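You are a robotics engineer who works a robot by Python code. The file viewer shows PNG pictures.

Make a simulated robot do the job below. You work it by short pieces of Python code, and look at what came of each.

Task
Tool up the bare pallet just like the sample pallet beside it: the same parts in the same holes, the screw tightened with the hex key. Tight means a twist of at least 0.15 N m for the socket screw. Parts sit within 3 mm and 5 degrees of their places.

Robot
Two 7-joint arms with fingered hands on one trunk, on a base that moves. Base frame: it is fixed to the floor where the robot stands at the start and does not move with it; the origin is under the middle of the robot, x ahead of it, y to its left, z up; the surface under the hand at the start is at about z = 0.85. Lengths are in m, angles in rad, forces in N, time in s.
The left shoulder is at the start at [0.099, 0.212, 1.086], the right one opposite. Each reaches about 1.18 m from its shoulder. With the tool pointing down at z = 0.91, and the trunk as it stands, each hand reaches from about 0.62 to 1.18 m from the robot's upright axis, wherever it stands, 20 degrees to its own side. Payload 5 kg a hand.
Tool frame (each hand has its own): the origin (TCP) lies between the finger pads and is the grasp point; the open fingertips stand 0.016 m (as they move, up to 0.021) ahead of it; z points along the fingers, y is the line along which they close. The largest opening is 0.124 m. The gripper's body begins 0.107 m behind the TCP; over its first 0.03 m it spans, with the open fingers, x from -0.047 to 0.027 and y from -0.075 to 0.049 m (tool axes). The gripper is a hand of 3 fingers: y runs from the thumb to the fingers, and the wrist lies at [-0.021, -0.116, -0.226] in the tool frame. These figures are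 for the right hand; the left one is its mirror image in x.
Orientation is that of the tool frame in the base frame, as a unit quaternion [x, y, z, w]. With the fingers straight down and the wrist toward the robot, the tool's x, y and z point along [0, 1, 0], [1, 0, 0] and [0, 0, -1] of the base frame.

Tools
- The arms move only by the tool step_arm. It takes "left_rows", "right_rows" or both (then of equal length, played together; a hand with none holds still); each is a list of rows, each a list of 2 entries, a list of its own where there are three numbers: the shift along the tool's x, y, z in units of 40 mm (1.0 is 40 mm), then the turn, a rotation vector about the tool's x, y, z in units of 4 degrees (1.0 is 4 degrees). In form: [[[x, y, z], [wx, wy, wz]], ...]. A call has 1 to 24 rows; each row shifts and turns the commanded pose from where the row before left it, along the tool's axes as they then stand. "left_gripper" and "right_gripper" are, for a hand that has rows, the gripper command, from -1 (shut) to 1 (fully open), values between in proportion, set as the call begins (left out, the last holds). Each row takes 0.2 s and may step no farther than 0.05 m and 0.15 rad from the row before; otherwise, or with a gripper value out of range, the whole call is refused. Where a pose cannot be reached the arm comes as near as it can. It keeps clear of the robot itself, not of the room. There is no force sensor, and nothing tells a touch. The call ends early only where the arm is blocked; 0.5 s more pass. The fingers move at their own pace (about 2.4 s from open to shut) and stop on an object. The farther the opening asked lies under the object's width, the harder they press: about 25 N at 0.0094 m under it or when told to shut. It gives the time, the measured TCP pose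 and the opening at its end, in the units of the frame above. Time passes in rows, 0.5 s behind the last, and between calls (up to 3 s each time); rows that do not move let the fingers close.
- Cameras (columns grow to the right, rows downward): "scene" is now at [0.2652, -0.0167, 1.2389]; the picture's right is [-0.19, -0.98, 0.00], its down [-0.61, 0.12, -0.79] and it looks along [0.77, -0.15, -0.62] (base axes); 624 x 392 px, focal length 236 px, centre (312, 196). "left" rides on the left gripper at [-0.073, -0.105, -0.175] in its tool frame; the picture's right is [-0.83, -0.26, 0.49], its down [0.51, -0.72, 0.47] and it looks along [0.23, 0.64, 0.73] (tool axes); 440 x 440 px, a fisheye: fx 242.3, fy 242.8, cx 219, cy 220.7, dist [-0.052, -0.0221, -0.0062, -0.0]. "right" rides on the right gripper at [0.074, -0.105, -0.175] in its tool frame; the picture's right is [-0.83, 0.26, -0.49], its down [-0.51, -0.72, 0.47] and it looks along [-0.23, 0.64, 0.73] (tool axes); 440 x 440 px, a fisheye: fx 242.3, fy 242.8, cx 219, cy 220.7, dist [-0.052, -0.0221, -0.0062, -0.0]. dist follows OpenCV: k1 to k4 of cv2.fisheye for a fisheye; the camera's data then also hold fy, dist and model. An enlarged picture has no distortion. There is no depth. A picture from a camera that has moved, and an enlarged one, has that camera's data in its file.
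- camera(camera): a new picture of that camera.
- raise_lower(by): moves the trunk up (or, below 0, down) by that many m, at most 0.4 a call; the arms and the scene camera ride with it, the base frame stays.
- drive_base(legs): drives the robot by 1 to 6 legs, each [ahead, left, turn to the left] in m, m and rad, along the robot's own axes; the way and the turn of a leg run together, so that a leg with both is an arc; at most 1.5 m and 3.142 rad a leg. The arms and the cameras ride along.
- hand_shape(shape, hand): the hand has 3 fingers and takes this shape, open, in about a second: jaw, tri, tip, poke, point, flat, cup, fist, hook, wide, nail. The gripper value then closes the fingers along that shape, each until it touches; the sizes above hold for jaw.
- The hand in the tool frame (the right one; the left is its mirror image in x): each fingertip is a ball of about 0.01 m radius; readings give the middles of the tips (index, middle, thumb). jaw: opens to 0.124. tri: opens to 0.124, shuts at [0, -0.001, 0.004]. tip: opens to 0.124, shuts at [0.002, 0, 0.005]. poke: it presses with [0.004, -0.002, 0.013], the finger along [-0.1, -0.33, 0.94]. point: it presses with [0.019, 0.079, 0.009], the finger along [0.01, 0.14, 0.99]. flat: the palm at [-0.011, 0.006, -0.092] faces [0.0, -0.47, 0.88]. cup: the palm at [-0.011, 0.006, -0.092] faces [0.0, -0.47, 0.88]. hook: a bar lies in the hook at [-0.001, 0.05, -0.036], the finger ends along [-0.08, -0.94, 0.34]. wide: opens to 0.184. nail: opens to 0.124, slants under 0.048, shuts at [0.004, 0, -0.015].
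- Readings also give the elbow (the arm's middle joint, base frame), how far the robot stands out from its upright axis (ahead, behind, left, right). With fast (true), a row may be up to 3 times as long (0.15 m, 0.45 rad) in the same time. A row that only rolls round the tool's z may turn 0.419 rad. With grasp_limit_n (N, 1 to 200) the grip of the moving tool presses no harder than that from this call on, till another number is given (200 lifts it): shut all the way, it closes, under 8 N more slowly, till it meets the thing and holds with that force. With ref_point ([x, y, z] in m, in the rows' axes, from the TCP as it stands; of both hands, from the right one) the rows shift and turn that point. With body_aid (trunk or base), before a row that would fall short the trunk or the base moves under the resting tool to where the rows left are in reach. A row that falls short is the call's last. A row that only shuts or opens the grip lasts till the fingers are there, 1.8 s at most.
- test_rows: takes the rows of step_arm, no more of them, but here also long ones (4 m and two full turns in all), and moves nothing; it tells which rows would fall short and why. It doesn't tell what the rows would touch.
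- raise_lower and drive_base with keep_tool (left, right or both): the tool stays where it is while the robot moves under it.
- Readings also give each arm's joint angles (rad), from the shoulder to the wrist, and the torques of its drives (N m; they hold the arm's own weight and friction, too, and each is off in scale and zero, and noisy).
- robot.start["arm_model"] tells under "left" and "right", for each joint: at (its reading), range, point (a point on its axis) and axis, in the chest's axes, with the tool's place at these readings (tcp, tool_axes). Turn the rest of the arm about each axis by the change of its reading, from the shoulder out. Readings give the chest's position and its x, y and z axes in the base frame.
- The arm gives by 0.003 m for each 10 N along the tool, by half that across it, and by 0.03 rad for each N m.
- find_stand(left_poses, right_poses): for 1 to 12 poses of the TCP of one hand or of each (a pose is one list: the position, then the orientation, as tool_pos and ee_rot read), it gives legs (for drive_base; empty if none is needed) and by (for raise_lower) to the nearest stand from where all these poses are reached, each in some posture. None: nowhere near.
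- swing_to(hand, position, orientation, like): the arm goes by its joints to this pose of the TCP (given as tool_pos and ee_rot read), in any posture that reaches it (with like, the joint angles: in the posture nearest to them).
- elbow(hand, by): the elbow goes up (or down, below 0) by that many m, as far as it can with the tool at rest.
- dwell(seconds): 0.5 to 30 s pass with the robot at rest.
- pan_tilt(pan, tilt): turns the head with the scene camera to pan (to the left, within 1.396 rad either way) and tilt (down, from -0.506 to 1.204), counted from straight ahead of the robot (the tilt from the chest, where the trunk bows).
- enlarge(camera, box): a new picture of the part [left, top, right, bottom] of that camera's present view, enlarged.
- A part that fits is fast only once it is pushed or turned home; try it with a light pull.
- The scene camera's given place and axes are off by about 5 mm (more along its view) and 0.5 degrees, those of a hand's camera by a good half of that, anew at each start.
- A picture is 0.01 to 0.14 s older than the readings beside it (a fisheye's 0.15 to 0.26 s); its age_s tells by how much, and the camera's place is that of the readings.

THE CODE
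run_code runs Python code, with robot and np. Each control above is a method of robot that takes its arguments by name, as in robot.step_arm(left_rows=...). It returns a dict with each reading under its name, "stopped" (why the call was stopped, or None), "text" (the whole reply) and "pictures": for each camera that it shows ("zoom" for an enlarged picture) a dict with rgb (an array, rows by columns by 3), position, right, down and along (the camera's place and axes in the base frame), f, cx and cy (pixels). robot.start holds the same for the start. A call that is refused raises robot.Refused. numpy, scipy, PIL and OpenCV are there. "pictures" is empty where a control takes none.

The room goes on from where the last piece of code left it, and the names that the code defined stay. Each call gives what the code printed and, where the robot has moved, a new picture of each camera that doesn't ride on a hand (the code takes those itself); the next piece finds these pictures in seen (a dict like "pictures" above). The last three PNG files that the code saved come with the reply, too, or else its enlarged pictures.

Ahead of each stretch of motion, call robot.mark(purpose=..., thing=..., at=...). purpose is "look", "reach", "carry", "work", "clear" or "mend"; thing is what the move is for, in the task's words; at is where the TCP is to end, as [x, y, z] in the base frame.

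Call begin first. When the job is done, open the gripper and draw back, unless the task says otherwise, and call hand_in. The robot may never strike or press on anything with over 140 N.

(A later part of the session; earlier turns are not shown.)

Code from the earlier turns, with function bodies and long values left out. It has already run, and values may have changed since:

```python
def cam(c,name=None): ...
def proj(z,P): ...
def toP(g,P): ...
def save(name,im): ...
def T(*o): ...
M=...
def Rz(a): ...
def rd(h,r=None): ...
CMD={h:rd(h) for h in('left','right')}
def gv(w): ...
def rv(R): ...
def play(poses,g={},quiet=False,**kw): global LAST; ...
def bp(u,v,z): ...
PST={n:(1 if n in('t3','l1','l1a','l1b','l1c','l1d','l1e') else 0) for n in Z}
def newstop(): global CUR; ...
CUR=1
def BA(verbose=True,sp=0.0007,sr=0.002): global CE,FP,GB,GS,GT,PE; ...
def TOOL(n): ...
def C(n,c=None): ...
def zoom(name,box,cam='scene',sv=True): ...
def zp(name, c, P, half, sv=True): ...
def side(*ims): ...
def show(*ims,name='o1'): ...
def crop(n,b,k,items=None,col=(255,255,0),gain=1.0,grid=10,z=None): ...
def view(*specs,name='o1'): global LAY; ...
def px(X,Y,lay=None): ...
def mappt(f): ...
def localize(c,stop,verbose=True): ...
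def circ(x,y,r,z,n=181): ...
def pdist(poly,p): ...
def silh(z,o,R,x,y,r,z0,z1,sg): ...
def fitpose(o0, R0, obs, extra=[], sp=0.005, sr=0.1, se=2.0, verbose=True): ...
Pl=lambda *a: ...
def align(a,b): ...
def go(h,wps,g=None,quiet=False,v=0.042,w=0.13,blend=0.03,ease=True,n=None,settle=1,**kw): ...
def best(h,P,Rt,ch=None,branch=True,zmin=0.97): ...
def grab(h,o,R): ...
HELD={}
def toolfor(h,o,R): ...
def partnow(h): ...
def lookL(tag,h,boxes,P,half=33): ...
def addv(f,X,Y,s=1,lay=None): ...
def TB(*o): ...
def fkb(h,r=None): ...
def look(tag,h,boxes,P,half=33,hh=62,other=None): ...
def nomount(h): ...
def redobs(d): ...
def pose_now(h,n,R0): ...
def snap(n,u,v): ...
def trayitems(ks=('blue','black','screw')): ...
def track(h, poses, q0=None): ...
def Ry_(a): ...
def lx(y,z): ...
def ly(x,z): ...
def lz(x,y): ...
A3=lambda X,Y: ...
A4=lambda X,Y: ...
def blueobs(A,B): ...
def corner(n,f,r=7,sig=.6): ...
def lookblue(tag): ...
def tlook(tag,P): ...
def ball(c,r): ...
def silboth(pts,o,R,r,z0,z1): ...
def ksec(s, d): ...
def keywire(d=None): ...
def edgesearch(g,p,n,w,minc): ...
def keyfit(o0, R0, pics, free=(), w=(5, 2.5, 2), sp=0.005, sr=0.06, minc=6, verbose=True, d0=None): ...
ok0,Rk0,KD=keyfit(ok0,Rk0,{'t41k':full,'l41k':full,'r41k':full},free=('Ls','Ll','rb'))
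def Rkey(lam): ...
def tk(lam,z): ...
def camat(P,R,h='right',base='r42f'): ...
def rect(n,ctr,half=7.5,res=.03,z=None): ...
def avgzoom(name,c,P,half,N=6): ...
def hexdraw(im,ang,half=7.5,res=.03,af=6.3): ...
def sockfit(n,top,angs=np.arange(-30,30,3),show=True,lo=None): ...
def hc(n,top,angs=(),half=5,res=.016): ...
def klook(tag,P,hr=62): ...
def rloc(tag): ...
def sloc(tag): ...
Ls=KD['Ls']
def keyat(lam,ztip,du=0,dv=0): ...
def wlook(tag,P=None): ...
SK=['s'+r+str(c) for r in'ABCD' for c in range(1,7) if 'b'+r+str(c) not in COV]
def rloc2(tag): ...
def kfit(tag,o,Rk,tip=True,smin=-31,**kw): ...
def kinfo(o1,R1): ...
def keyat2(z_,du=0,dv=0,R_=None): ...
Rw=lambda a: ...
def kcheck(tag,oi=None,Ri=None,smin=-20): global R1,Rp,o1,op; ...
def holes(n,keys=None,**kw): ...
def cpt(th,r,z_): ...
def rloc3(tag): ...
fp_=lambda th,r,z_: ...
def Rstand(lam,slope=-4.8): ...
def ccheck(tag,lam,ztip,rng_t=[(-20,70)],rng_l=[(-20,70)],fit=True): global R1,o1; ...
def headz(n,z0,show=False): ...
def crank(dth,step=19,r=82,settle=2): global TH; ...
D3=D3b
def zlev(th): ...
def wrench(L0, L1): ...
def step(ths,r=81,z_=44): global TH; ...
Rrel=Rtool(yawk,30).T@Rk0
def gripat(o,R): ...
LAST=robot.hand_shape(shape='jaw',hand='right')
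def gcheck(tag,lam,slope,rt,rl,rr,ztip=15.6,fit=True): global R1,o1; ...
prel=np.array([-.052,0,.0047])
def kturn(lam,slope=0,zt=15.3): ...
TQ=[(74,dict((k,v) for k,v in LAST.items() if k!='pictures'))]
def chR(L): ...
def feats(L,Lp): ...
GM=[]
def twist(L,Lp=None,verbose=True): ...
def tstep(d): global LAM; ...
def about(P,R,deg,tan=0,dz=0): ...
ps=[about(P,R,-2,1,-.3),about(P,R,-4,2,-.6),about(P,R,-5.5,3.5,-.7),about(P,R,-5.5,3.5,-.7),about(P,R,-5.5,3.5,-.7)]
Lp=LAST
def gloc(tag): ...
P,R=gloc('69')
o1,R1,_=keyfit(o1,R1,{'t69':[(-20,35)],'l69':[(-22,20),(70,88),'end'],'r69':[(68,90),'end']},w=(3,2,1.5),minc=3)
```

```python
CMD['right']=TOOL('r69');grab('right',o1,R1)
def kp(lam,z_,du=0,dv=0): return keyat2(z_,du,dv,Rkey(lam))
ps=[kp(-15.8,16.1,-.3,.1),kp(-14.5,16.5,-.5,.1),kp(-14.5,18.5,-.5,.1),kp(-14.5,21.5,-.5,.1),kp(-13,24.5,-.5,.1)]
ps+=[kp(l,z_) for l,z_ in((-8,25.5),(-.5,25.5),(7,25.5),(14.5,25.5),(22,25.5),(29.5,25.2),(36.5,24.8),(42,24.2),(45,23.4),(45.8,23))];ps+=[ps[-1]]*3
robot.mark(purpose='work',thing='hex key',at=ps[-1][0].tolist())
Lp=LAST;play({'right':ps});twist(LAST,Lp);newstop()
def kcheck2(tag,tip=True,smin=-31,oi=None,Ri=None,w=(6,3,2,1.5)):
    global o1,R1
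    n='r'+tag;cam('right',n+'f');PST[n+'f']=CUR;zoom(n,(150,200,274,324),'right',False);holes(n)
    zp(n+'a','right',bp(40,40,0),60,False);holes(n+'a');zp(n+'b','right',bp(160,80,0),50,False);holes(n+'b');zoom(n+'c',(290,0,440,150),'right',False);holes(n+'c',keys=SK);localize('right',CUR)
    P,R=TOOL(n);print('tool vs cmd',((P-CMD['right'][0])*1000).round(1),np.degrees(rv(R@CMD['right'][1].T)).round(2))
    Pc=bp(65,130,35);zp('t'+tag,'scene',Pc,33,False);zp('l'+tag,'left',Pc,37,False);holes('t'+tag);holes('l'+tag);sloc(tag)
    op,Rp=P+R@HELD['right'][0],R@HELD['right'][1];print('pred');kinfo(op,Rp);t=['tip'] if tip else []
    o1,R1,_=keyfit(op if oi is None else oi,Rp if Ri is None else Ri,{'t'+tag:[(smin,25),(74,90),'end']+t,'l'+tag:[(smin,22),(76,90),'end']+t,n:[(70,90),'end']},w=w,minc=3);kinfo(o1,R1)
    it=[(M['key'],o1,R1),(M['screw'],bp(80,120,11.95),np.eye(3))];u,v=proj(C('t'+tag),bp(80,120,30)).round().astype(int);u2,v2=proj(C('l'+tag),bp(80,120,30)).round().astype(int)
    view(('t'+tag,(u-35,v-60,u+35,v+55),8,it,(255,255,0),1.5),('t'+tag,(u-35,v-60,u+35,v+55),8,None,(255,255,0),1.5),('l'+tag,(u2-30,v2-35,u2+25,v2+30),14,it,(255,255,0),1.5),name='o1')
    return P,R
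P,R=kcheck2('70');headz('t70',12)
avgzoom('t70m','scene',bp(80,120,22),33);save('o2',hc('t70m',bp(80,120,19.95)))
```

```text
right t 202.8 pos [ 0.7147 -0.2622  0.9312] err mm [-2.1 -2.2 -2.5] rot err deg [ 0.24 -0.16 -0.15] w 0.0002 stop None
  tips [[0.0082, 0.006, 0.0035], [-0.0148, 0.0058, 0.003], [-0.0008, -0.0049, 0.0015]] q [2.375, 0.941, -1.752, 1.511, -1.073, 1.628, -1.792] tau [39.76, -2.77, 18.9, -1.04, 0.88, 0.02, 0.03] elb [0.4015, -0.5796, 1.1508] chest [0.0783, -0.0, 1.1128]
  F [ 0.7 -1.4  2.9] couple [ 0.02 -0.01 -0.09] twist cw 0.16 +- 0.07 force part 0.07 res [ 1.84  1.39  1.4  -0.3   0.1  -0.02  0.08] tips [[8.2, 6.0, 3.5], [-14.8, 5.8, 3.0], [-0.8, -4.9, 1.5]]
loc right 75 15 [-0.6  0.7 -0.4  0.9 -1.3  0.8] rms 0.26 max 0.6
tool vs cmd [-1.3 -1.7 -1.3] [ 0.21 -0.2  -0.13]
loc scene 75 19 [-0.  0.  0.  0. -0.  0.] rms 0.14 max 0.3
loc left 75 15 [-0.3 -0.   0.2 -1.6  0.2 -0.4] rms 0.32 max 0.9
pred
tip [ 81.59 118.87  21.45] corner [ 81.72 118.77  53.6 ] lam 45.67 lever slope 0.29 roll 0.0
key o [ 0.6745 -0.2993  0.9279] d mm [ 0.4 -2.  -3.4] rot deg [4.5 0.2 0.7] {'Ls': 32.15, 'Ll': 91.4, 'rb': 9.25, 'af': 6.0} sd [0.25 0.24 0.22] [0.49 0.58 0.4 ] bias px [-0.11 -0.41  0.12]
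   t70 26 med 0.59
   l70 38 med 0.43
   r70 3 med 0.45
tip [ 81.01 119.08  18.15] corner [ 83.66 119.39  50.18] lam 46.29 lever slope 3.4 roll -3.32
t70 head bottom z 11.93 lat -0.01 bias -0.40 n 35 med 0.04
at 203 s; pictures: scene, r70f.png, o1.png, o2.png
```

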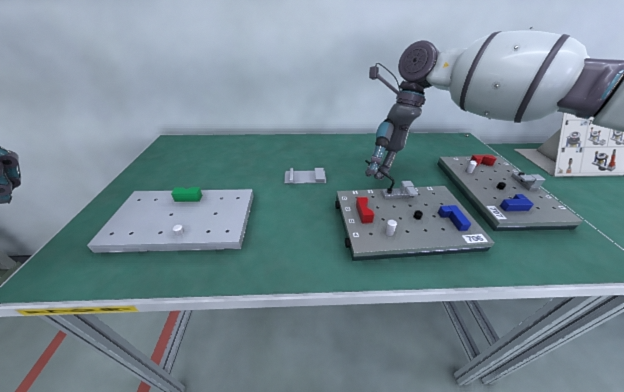

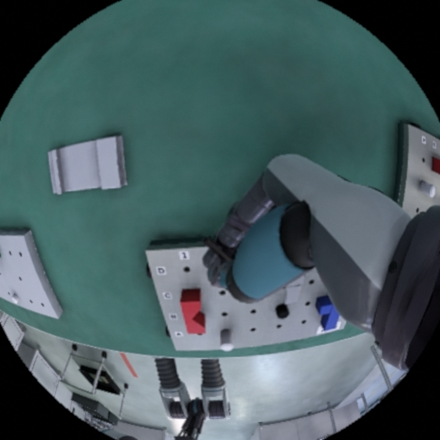

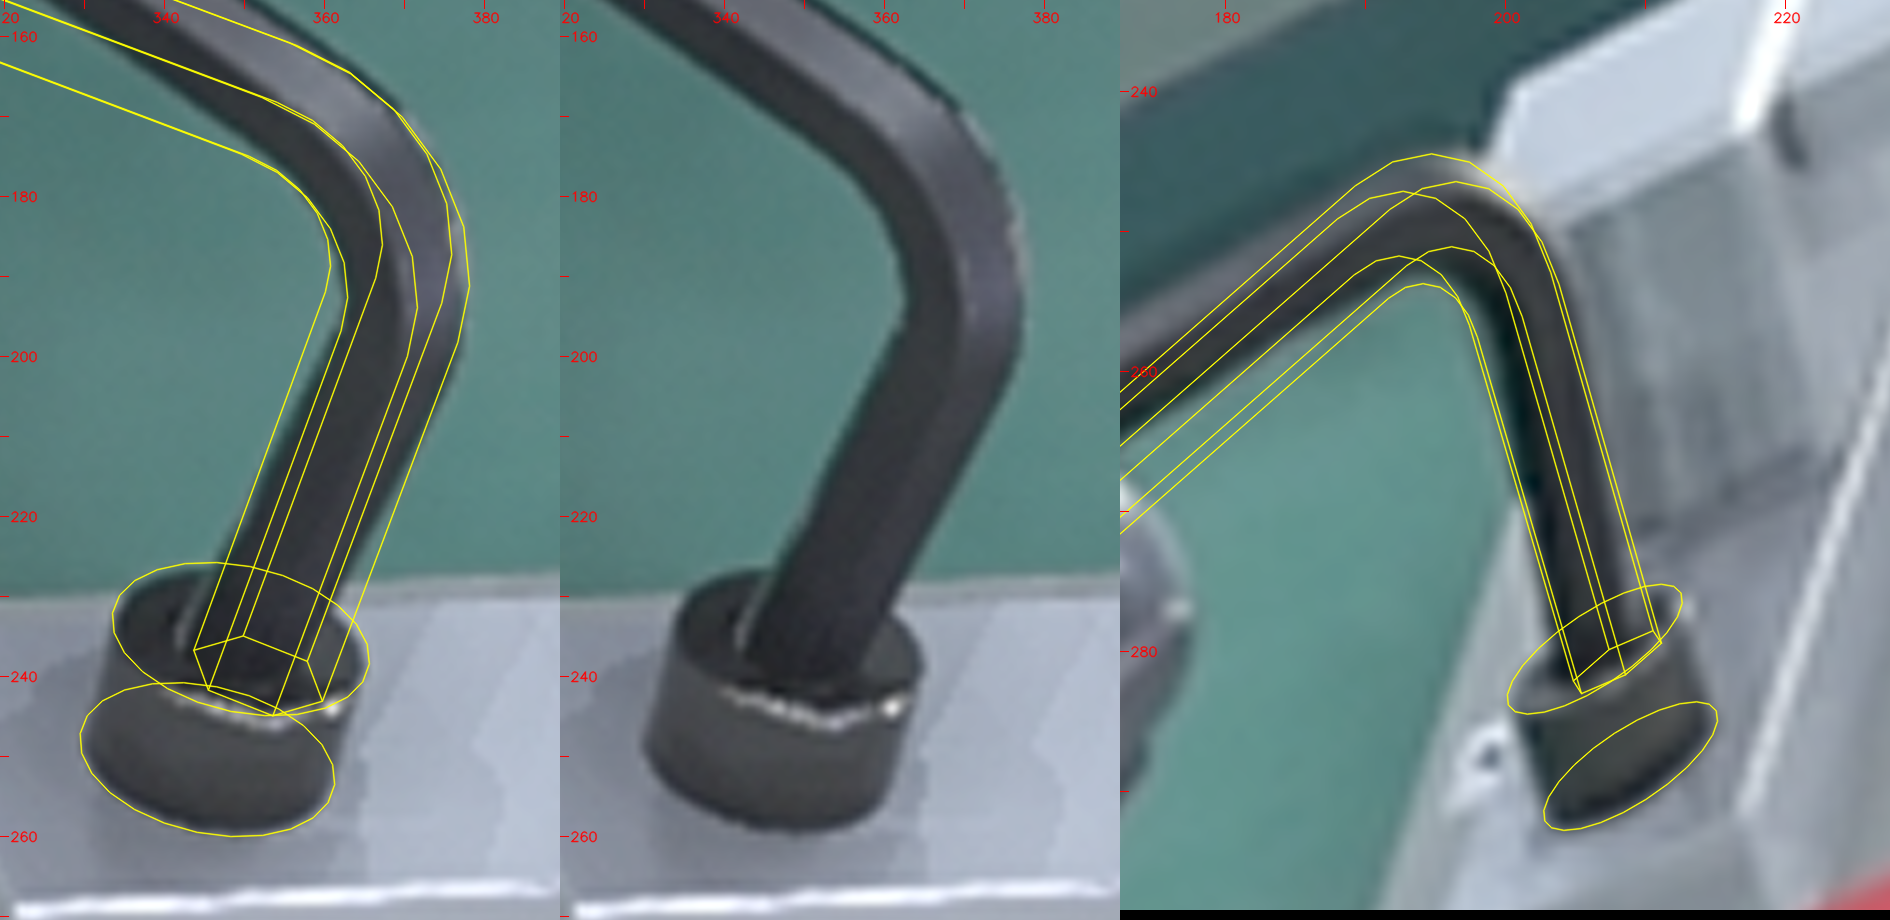

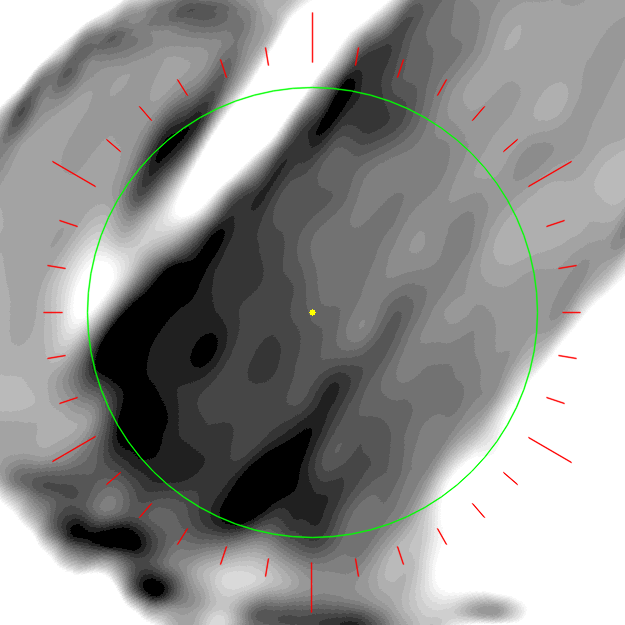

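```python
view(('t70',(140,0,440,280),4,None,(255,255,0),1.4),name='o1')
view(('l70',(70,150,250,310),6,None,(255,255,0),1.4),('r70',(0,0,440,440),2,None,(255,255,0),1.5),name='o2')
```

```text
at 203 s; pictures: o1.png, o2.png
```

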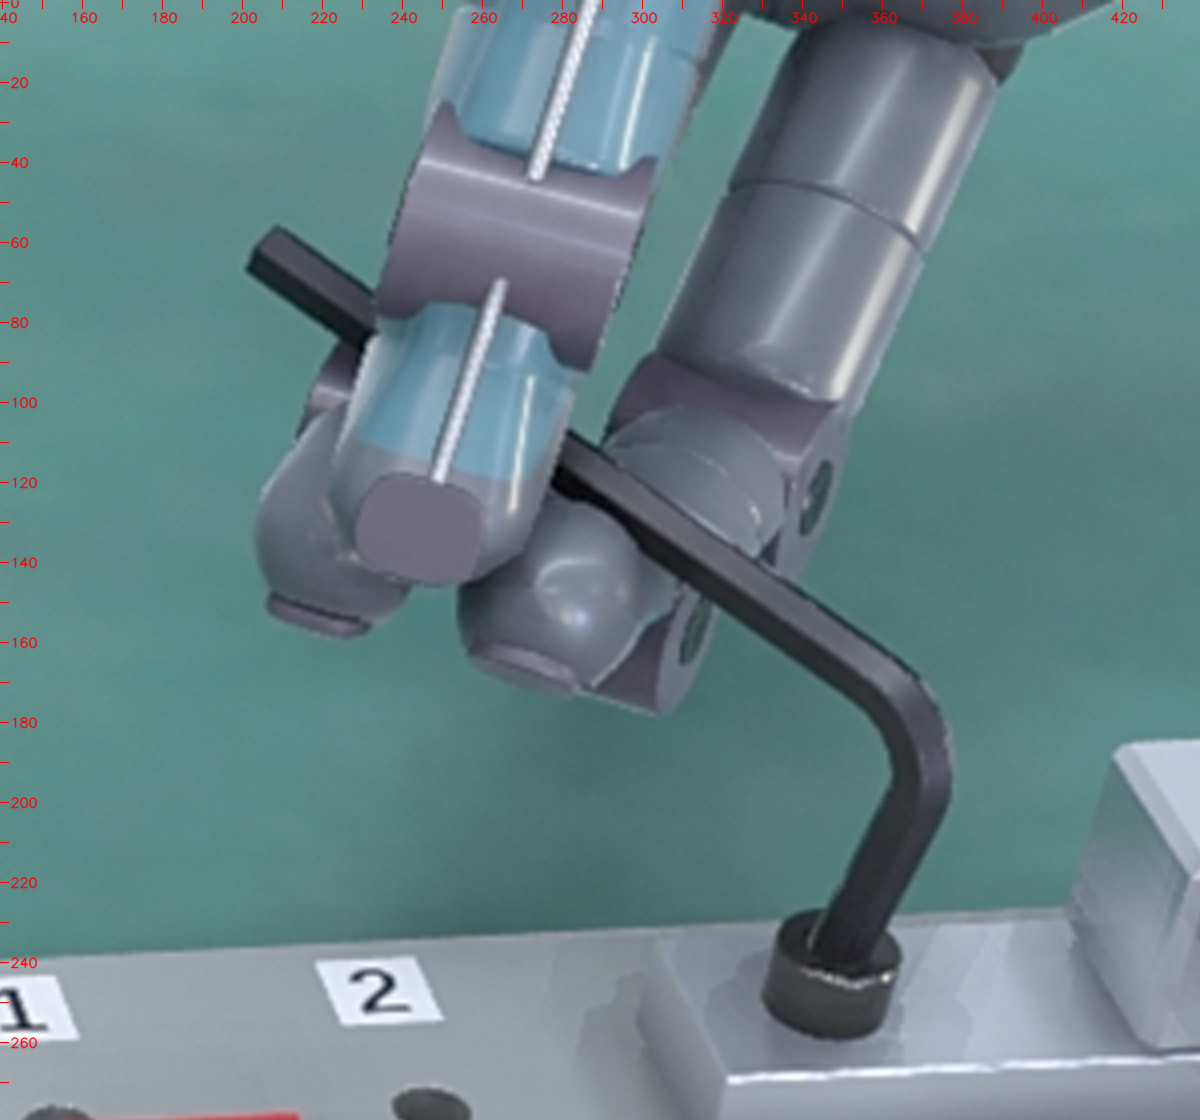

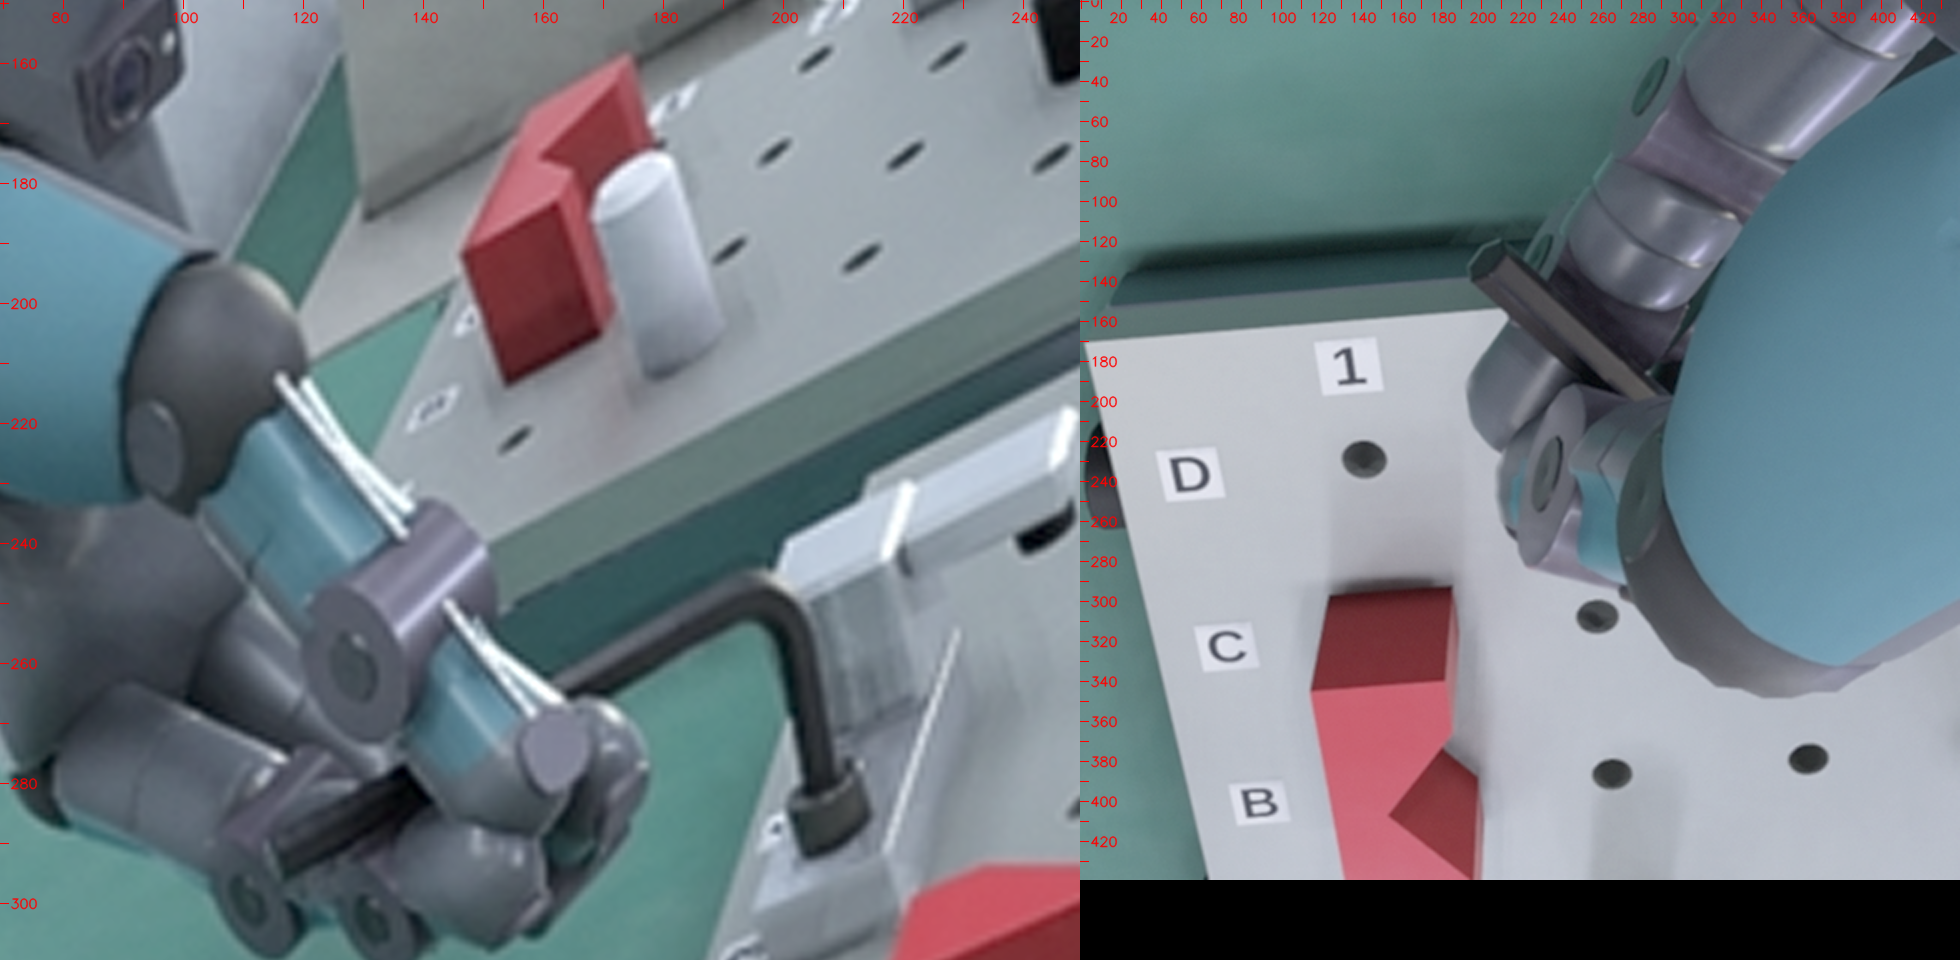

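```python
E,e=T(('t70',205.8,61.5),('l70',116,291),('r70',204,130));print(E,e,(toP(GB,E)*1000).round(1))
tp0=bp(80,120,18.5);dv=E-tp0;lam_=np.degrees(np.arctan2(dv[1],dv[0]));el=np.degrees(np.arcsin(dv[2]/np.linalg.norm(dv)))-np.degrees(np.arctan2(Ls,KD['Ll']));print(np.linalg.norm(dv),lam_,el)
Ri=Rstand(lam_,el);oi=E-Ri[:,0]*KD['Ll']/1000
o1,R1,_=keyfit(oi,Ri,{'t70':[(-27,32),(76,90),'end'],'l70':[(-27,30),(70,88)],'r70':[(66,90),'end']},w=(8,5,3,1.5),minc=3,sr=.1);kinfo(o1,R1)
it=[(M['key'],o1,R1)]
view(('t70',(190,40,400,270),4,it,(255,255,0),1.4),('l70',(100,230,230,310),8,it,(255,255,0),1.4),name='o1')
P,R=TOOL('r70')
for s in(35,45,55,65): print(s,((o1+R1[:,0]*s/1000-P)@R*1000).round(1))
view(('r70',(170,100,320,230),6,it,(255,255,0),1.5),name='o2')
```

```text
[ 0.7503 -0.2555  0.9414] [0.0009, 0.0009, 0.0006] [ 32.1 190.2  63.7]
0.09627313969976824 28.24391296186815 8.623528036488583
key o [ 0.6723 -0.2993  0.9264] d mm [ 1.6 -1.  -1.3] rot deg [0.7 0.  1.1] {'Ls': 32.15, 'Ll': 91.4, 'rb': 9.25, 'af': 6.0} sd [0.15 0.22 0.21] [0.91 0.42 0.31] bias px [-0.32 -0.24 -0.42]
   t70 58 med 0.13
   l70 47 med 0.23
   r70 13 med 0.15
tip [ 80.67 121.11  16.92] corner [ 83.83 117.24  48.67] lam 29.23 lever slope 8.93 roll -0.6
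35 [-23.8   3.1  -4.4]
45 [-14.3   3.2  -7.5]
55 [ -4.8   3.3 -10.6]
65 [  4.7   3.3 -13.7]
at 203 s; pictures: o1.png, o2.png
```

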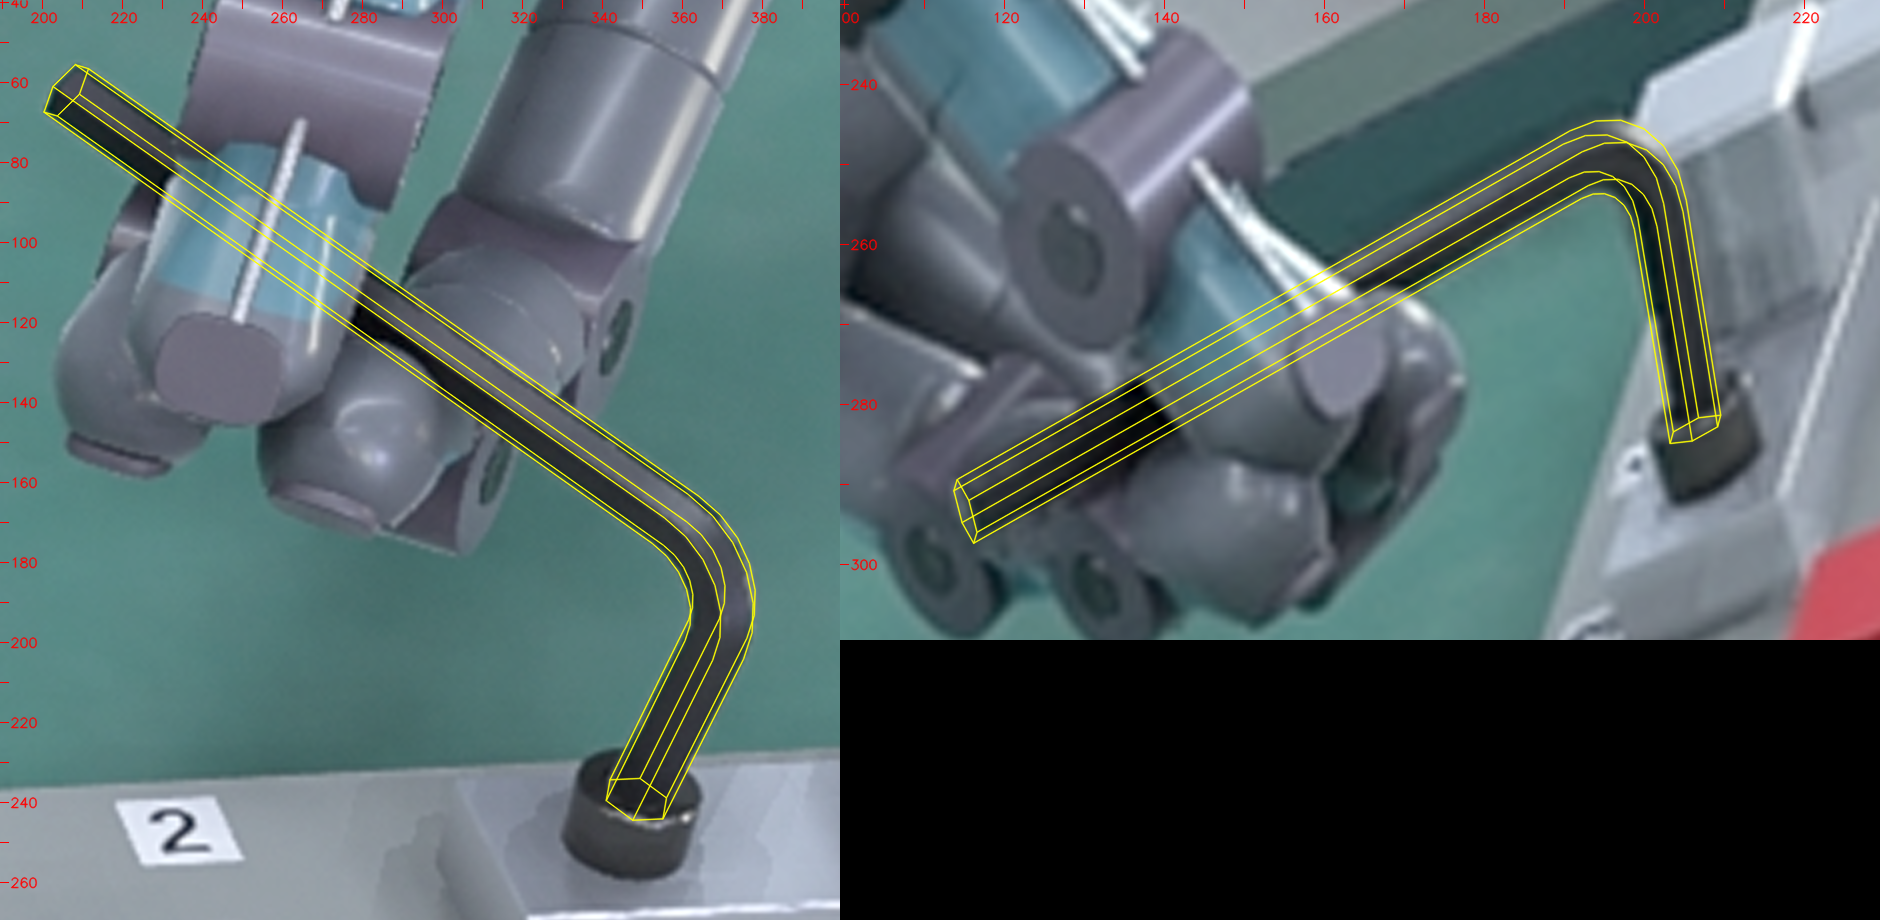

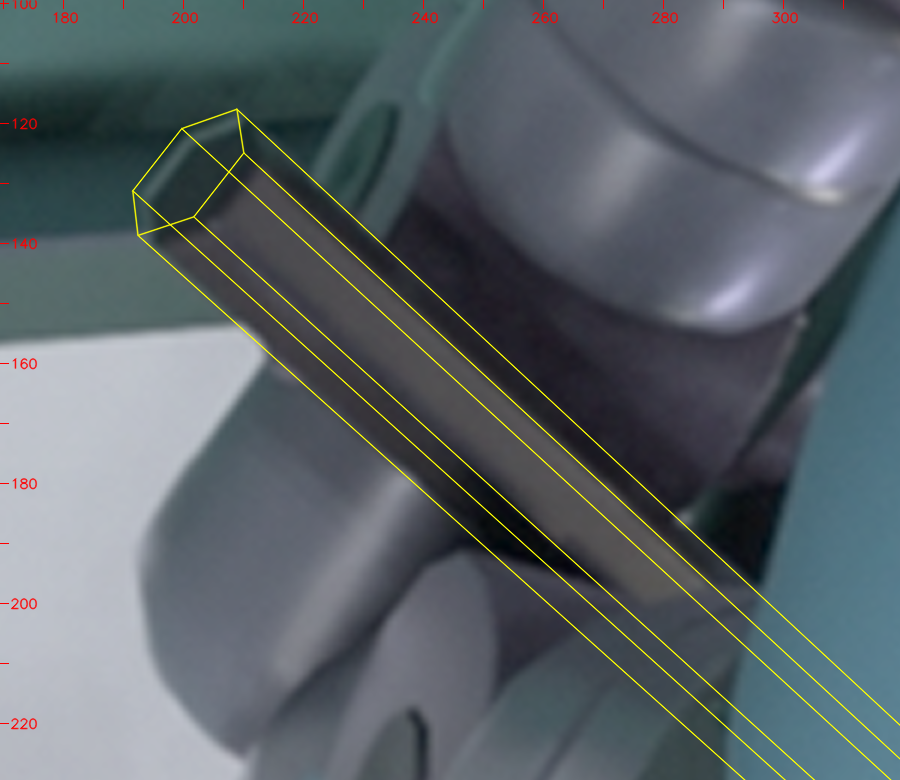

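```python
CMD['right']=TOOL('r70');P0,R0=CMD['right']
robot.mark(purpose='mend',thing='hex key',at=(P0+[0,0,-.006]).tolist())
ps=[(P0+[0,0,-d],R0) for d in(.001,.0025,.004,.0055,.006,.006,.006)]
play({'right':ps},{'right':gv(.02)});newstop()
Ri=Rstand(28,-3);oi=bp(80,120,16.2)-Ri[:,2]*Ls/1000
P,R=kcheck2('71',tip=False,smin=-22,oi=oi,Ri=Ri,w=(8,5,3,1.5))
it=[(M['key'],o1,R1)]
view(('t71',(190,40,400,270),4,it,(255,255,0),1.4),('r71',(100,80,340,300),4,it,(255,255,0),1.4),name='o2')
for s in(35,45,55,65): print(s,((o1+R1[:,0]*s/1000-P)@R*1000).round(1))
```

```text
right t 204.5 pos [ 0.7152 -0.2626  0.9255] err mm [-0.3 -0.9 -0.9] rot err deg [-0.02  0.02 -0.06] w 0.0192 stop None
  tips [[0.0083, 0.0191, 0.0049], [-0.0154, 0.0188, 0.0051], [-0.0001, -0.0206, 0.0031]] q [2.367, 0.941, -1.754, 1.508, -1.079, 1.625, -1.798] tau [37.82, -3.11, 17.21, -1.15, 0.81, -0.09, 0.02] elb [0.4024, -0.5766, 1.1478] chest [0.0782, -0.0001, 1.1128]
loc right 76 13 [-1.5  1.1  0.2 -1.2 -0.3  0.3] rms 0.24 max 0.5
tool vs cmd [ 0.2 -0.8  0.6] [-0.12  0.07 -0.01]
loc scene 76 19 [-0.   0.   0.1  0.  -0.1  0.1] rms 0.14 max 0.3
loc left 76 15 [-0.3 -0.1  0.2 -1.7  0.3 -0.6] rms 0.32 max 0.9
pred
tip [ 82.46 119.07  16.22] corner [ 82.52 119.    48.36] lam 45.66 lever slope 0.15 roll 0.03
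key o [ 0.6795 -0.2945  0.9258] d mm [ 2.5  0.5 -0.2] rot deg [-1.5  4.1  1.2] {'Ls': 32.15, 'Ll': 91.4, 'rb': 9.25, 'af': 6.0} sd [0.15 0.25 0.2 ] [0.94 0.42 0.16] bias px [-0.26 -0.8   0.76]
   t71 50 med 0.13
   l71 39 med 0.16
   r71 9 med 0.17
tip [ 80.38 120.28  16.22] corner [ 78.3  123.85  48.09] lam 29.23 lever slope -7.36 roll -0.65
35 [-14.8   8.2  -2.7]
45 [-5.2 10.7 -4.3]
55 [ 4.3 13.2 -6. ]
65 [13.8 15.7 -7.7]
at 205 s; pictures: scene, r71f.png, o1.png, o2.png
```

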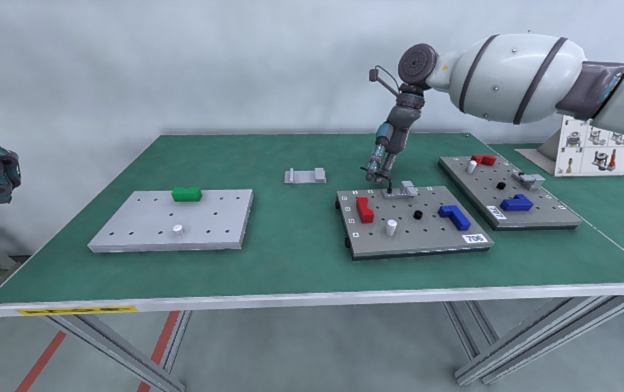

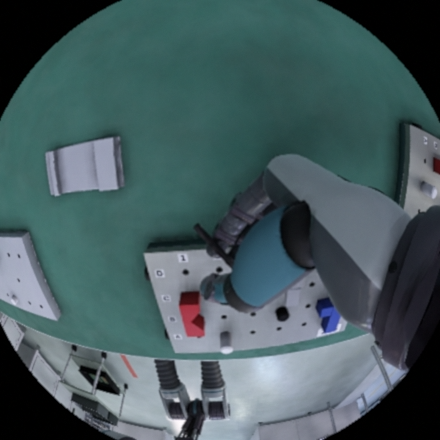

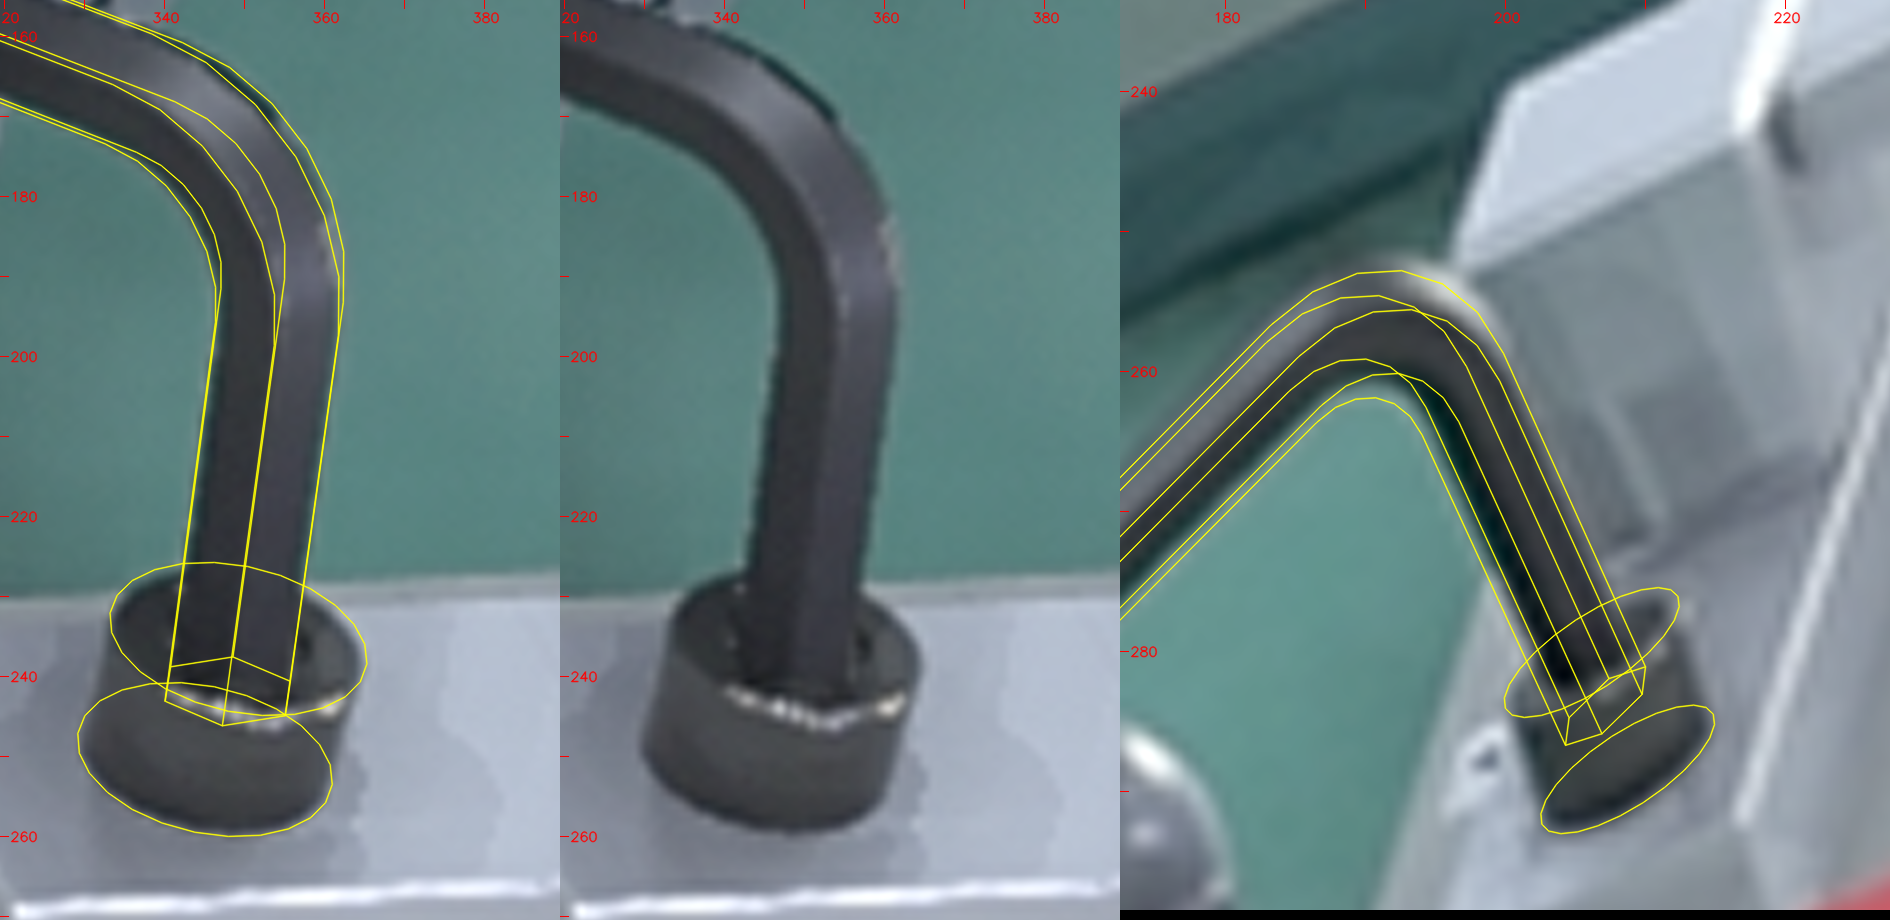

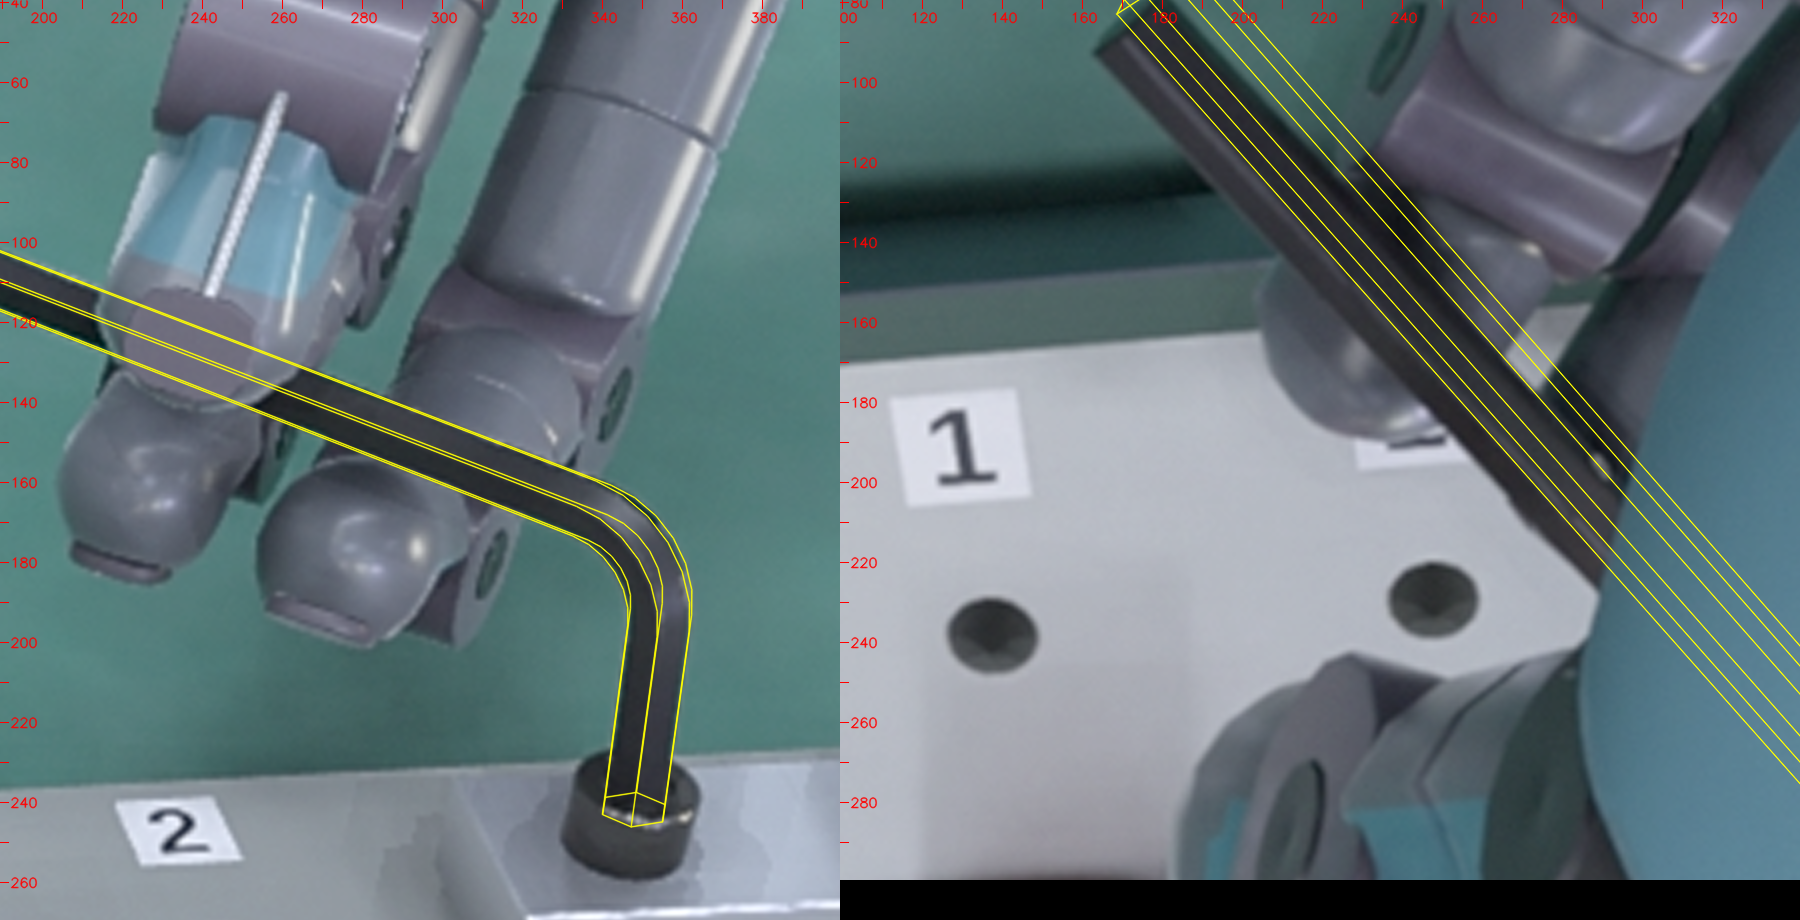

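```python
import inspect
CMD['right']=TOOL('r71')
print(CMD['right'], rd('right'))
print(HELD['right'], prel, Rrel)
print(LAST['right_fingertips'], LAST.get('right_opening'), [k for k in LAST])
kinfo(o1,R1)
```

```text
(array([ 0.7156, -0.2625,  0.9271]), array([[ 0.7071,  0.3594, -0.609 ],
       [ 0.7071, -0.3546,  0.6117],
       [ 0.0039, -0.8632, -0.5049]])) (array([ 0.7152, -0.2626,  0.9255]), array([[ 0.7076,  0.36  , -0.608 ],
       [ 0.7066, -0.3534,  0.6131],
       [ 0.0058, -0.8634, -0.5044]]))
(array([-0.0545, -0.0014,  0.004 ]), array([[ 0.9999,  0.0114, -0.0012],
       [-0.0047,  0.5045,  0.8634],
       [ 0.0105, -0.8633,  0.5045]])) [-0.052   0.      0.0047] [[ 1.     0.     0.   ]
 [ 0.     0.5    0.866]
 [ 0.    -0.866  0.5  ]]
[[0.0083, 0.0191, 0.0049], [-0.0154, 0.0188, 0.0051], [-0.0001, -0.0206, 0.0031]] None ['stopped', 'text', 'time_s', 'left_tool_pos', 'left_ee_rot', 'left_grip_width', 'left_shape', 'left_fingertips', 'left_joint angles', 'left_joint torques', 'left_elbow', 'right_tool_pos', 'right_ee_rot', 'right_grip_width', 'right_shape', 'right_fingertips', 'right_joint angles', 'right_joint torques', 'right_elbow', "right joints allow a turn about the tool's z of", 'trunk travel left (down, up)', 'robot x, y, heading', 'stands out', 'chest position', 'chest axes', 'head pan, tilt', 'pictures']
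tip [ 80.38 120.28  16.22] corner [ 78.3  123.85  48.09] lam 29.23 lever slope -7.36 roll -0.65
at 205 s; pictures: none, as the robot has not moved
```

```python
newstop()
n='r72';tag='72'
cam('right',n+'f');PST[n+'f']=CUR;zoom(n,(150,170,300,320),'right',False);holes(n)
zp(n+'a','right',bp(40,40,0),60,False);holes(n+'a');zp(n+'b','right',bp(160,80,0),50,False);holes(n+'b');localize('right',CUR)
P,R=TOOL(n);print('tool vs cmd',((P-CMD['right'][0])*1000).round(1),np.degrees(rv(R@CMD['right'][1].T)).round(2))
Pc=bp(55,150,35);zp('t'+tag,'scene',Pc,36,False);zp('l'+tag,'left',Pc,37,False);holes('t'+tag);holes('l'+tag);sloc(tag)
it=[(M['key'],o1,R1)]
view(('t'+tag,(0,0,624,392),2,it,(255,255,0),1.0),name='o1')
view((n,(0,0,440,440),2,it,(255,255,0),1.0),(n+'f',(0,0,440,440),2),name='o2')
view(('l'+tag,(0,0,440,440),2,it,(255,255,0),1.0),('l'+tag,(0,0,440,440),2),name='o3')
```

```text
loc right 77 12 [-1.5  1.1  0.2 -1.  -0.4  0.6] rms 0.2 max 0.4
tool vs cmd [-0.  0.  0.] [ 0.02 -0.    0.01]
loc scene 77 19 [ 0.  0.  0. -0. -0.  0.] rms 0.11 max 0.2
loc left 77 15 [-0.4 -0.2  0.2 -1.9 -0.1 -0.3] rms 0.38 max 1.1
at 205 s; pictures: o1.png, o2.png, o3.png
```

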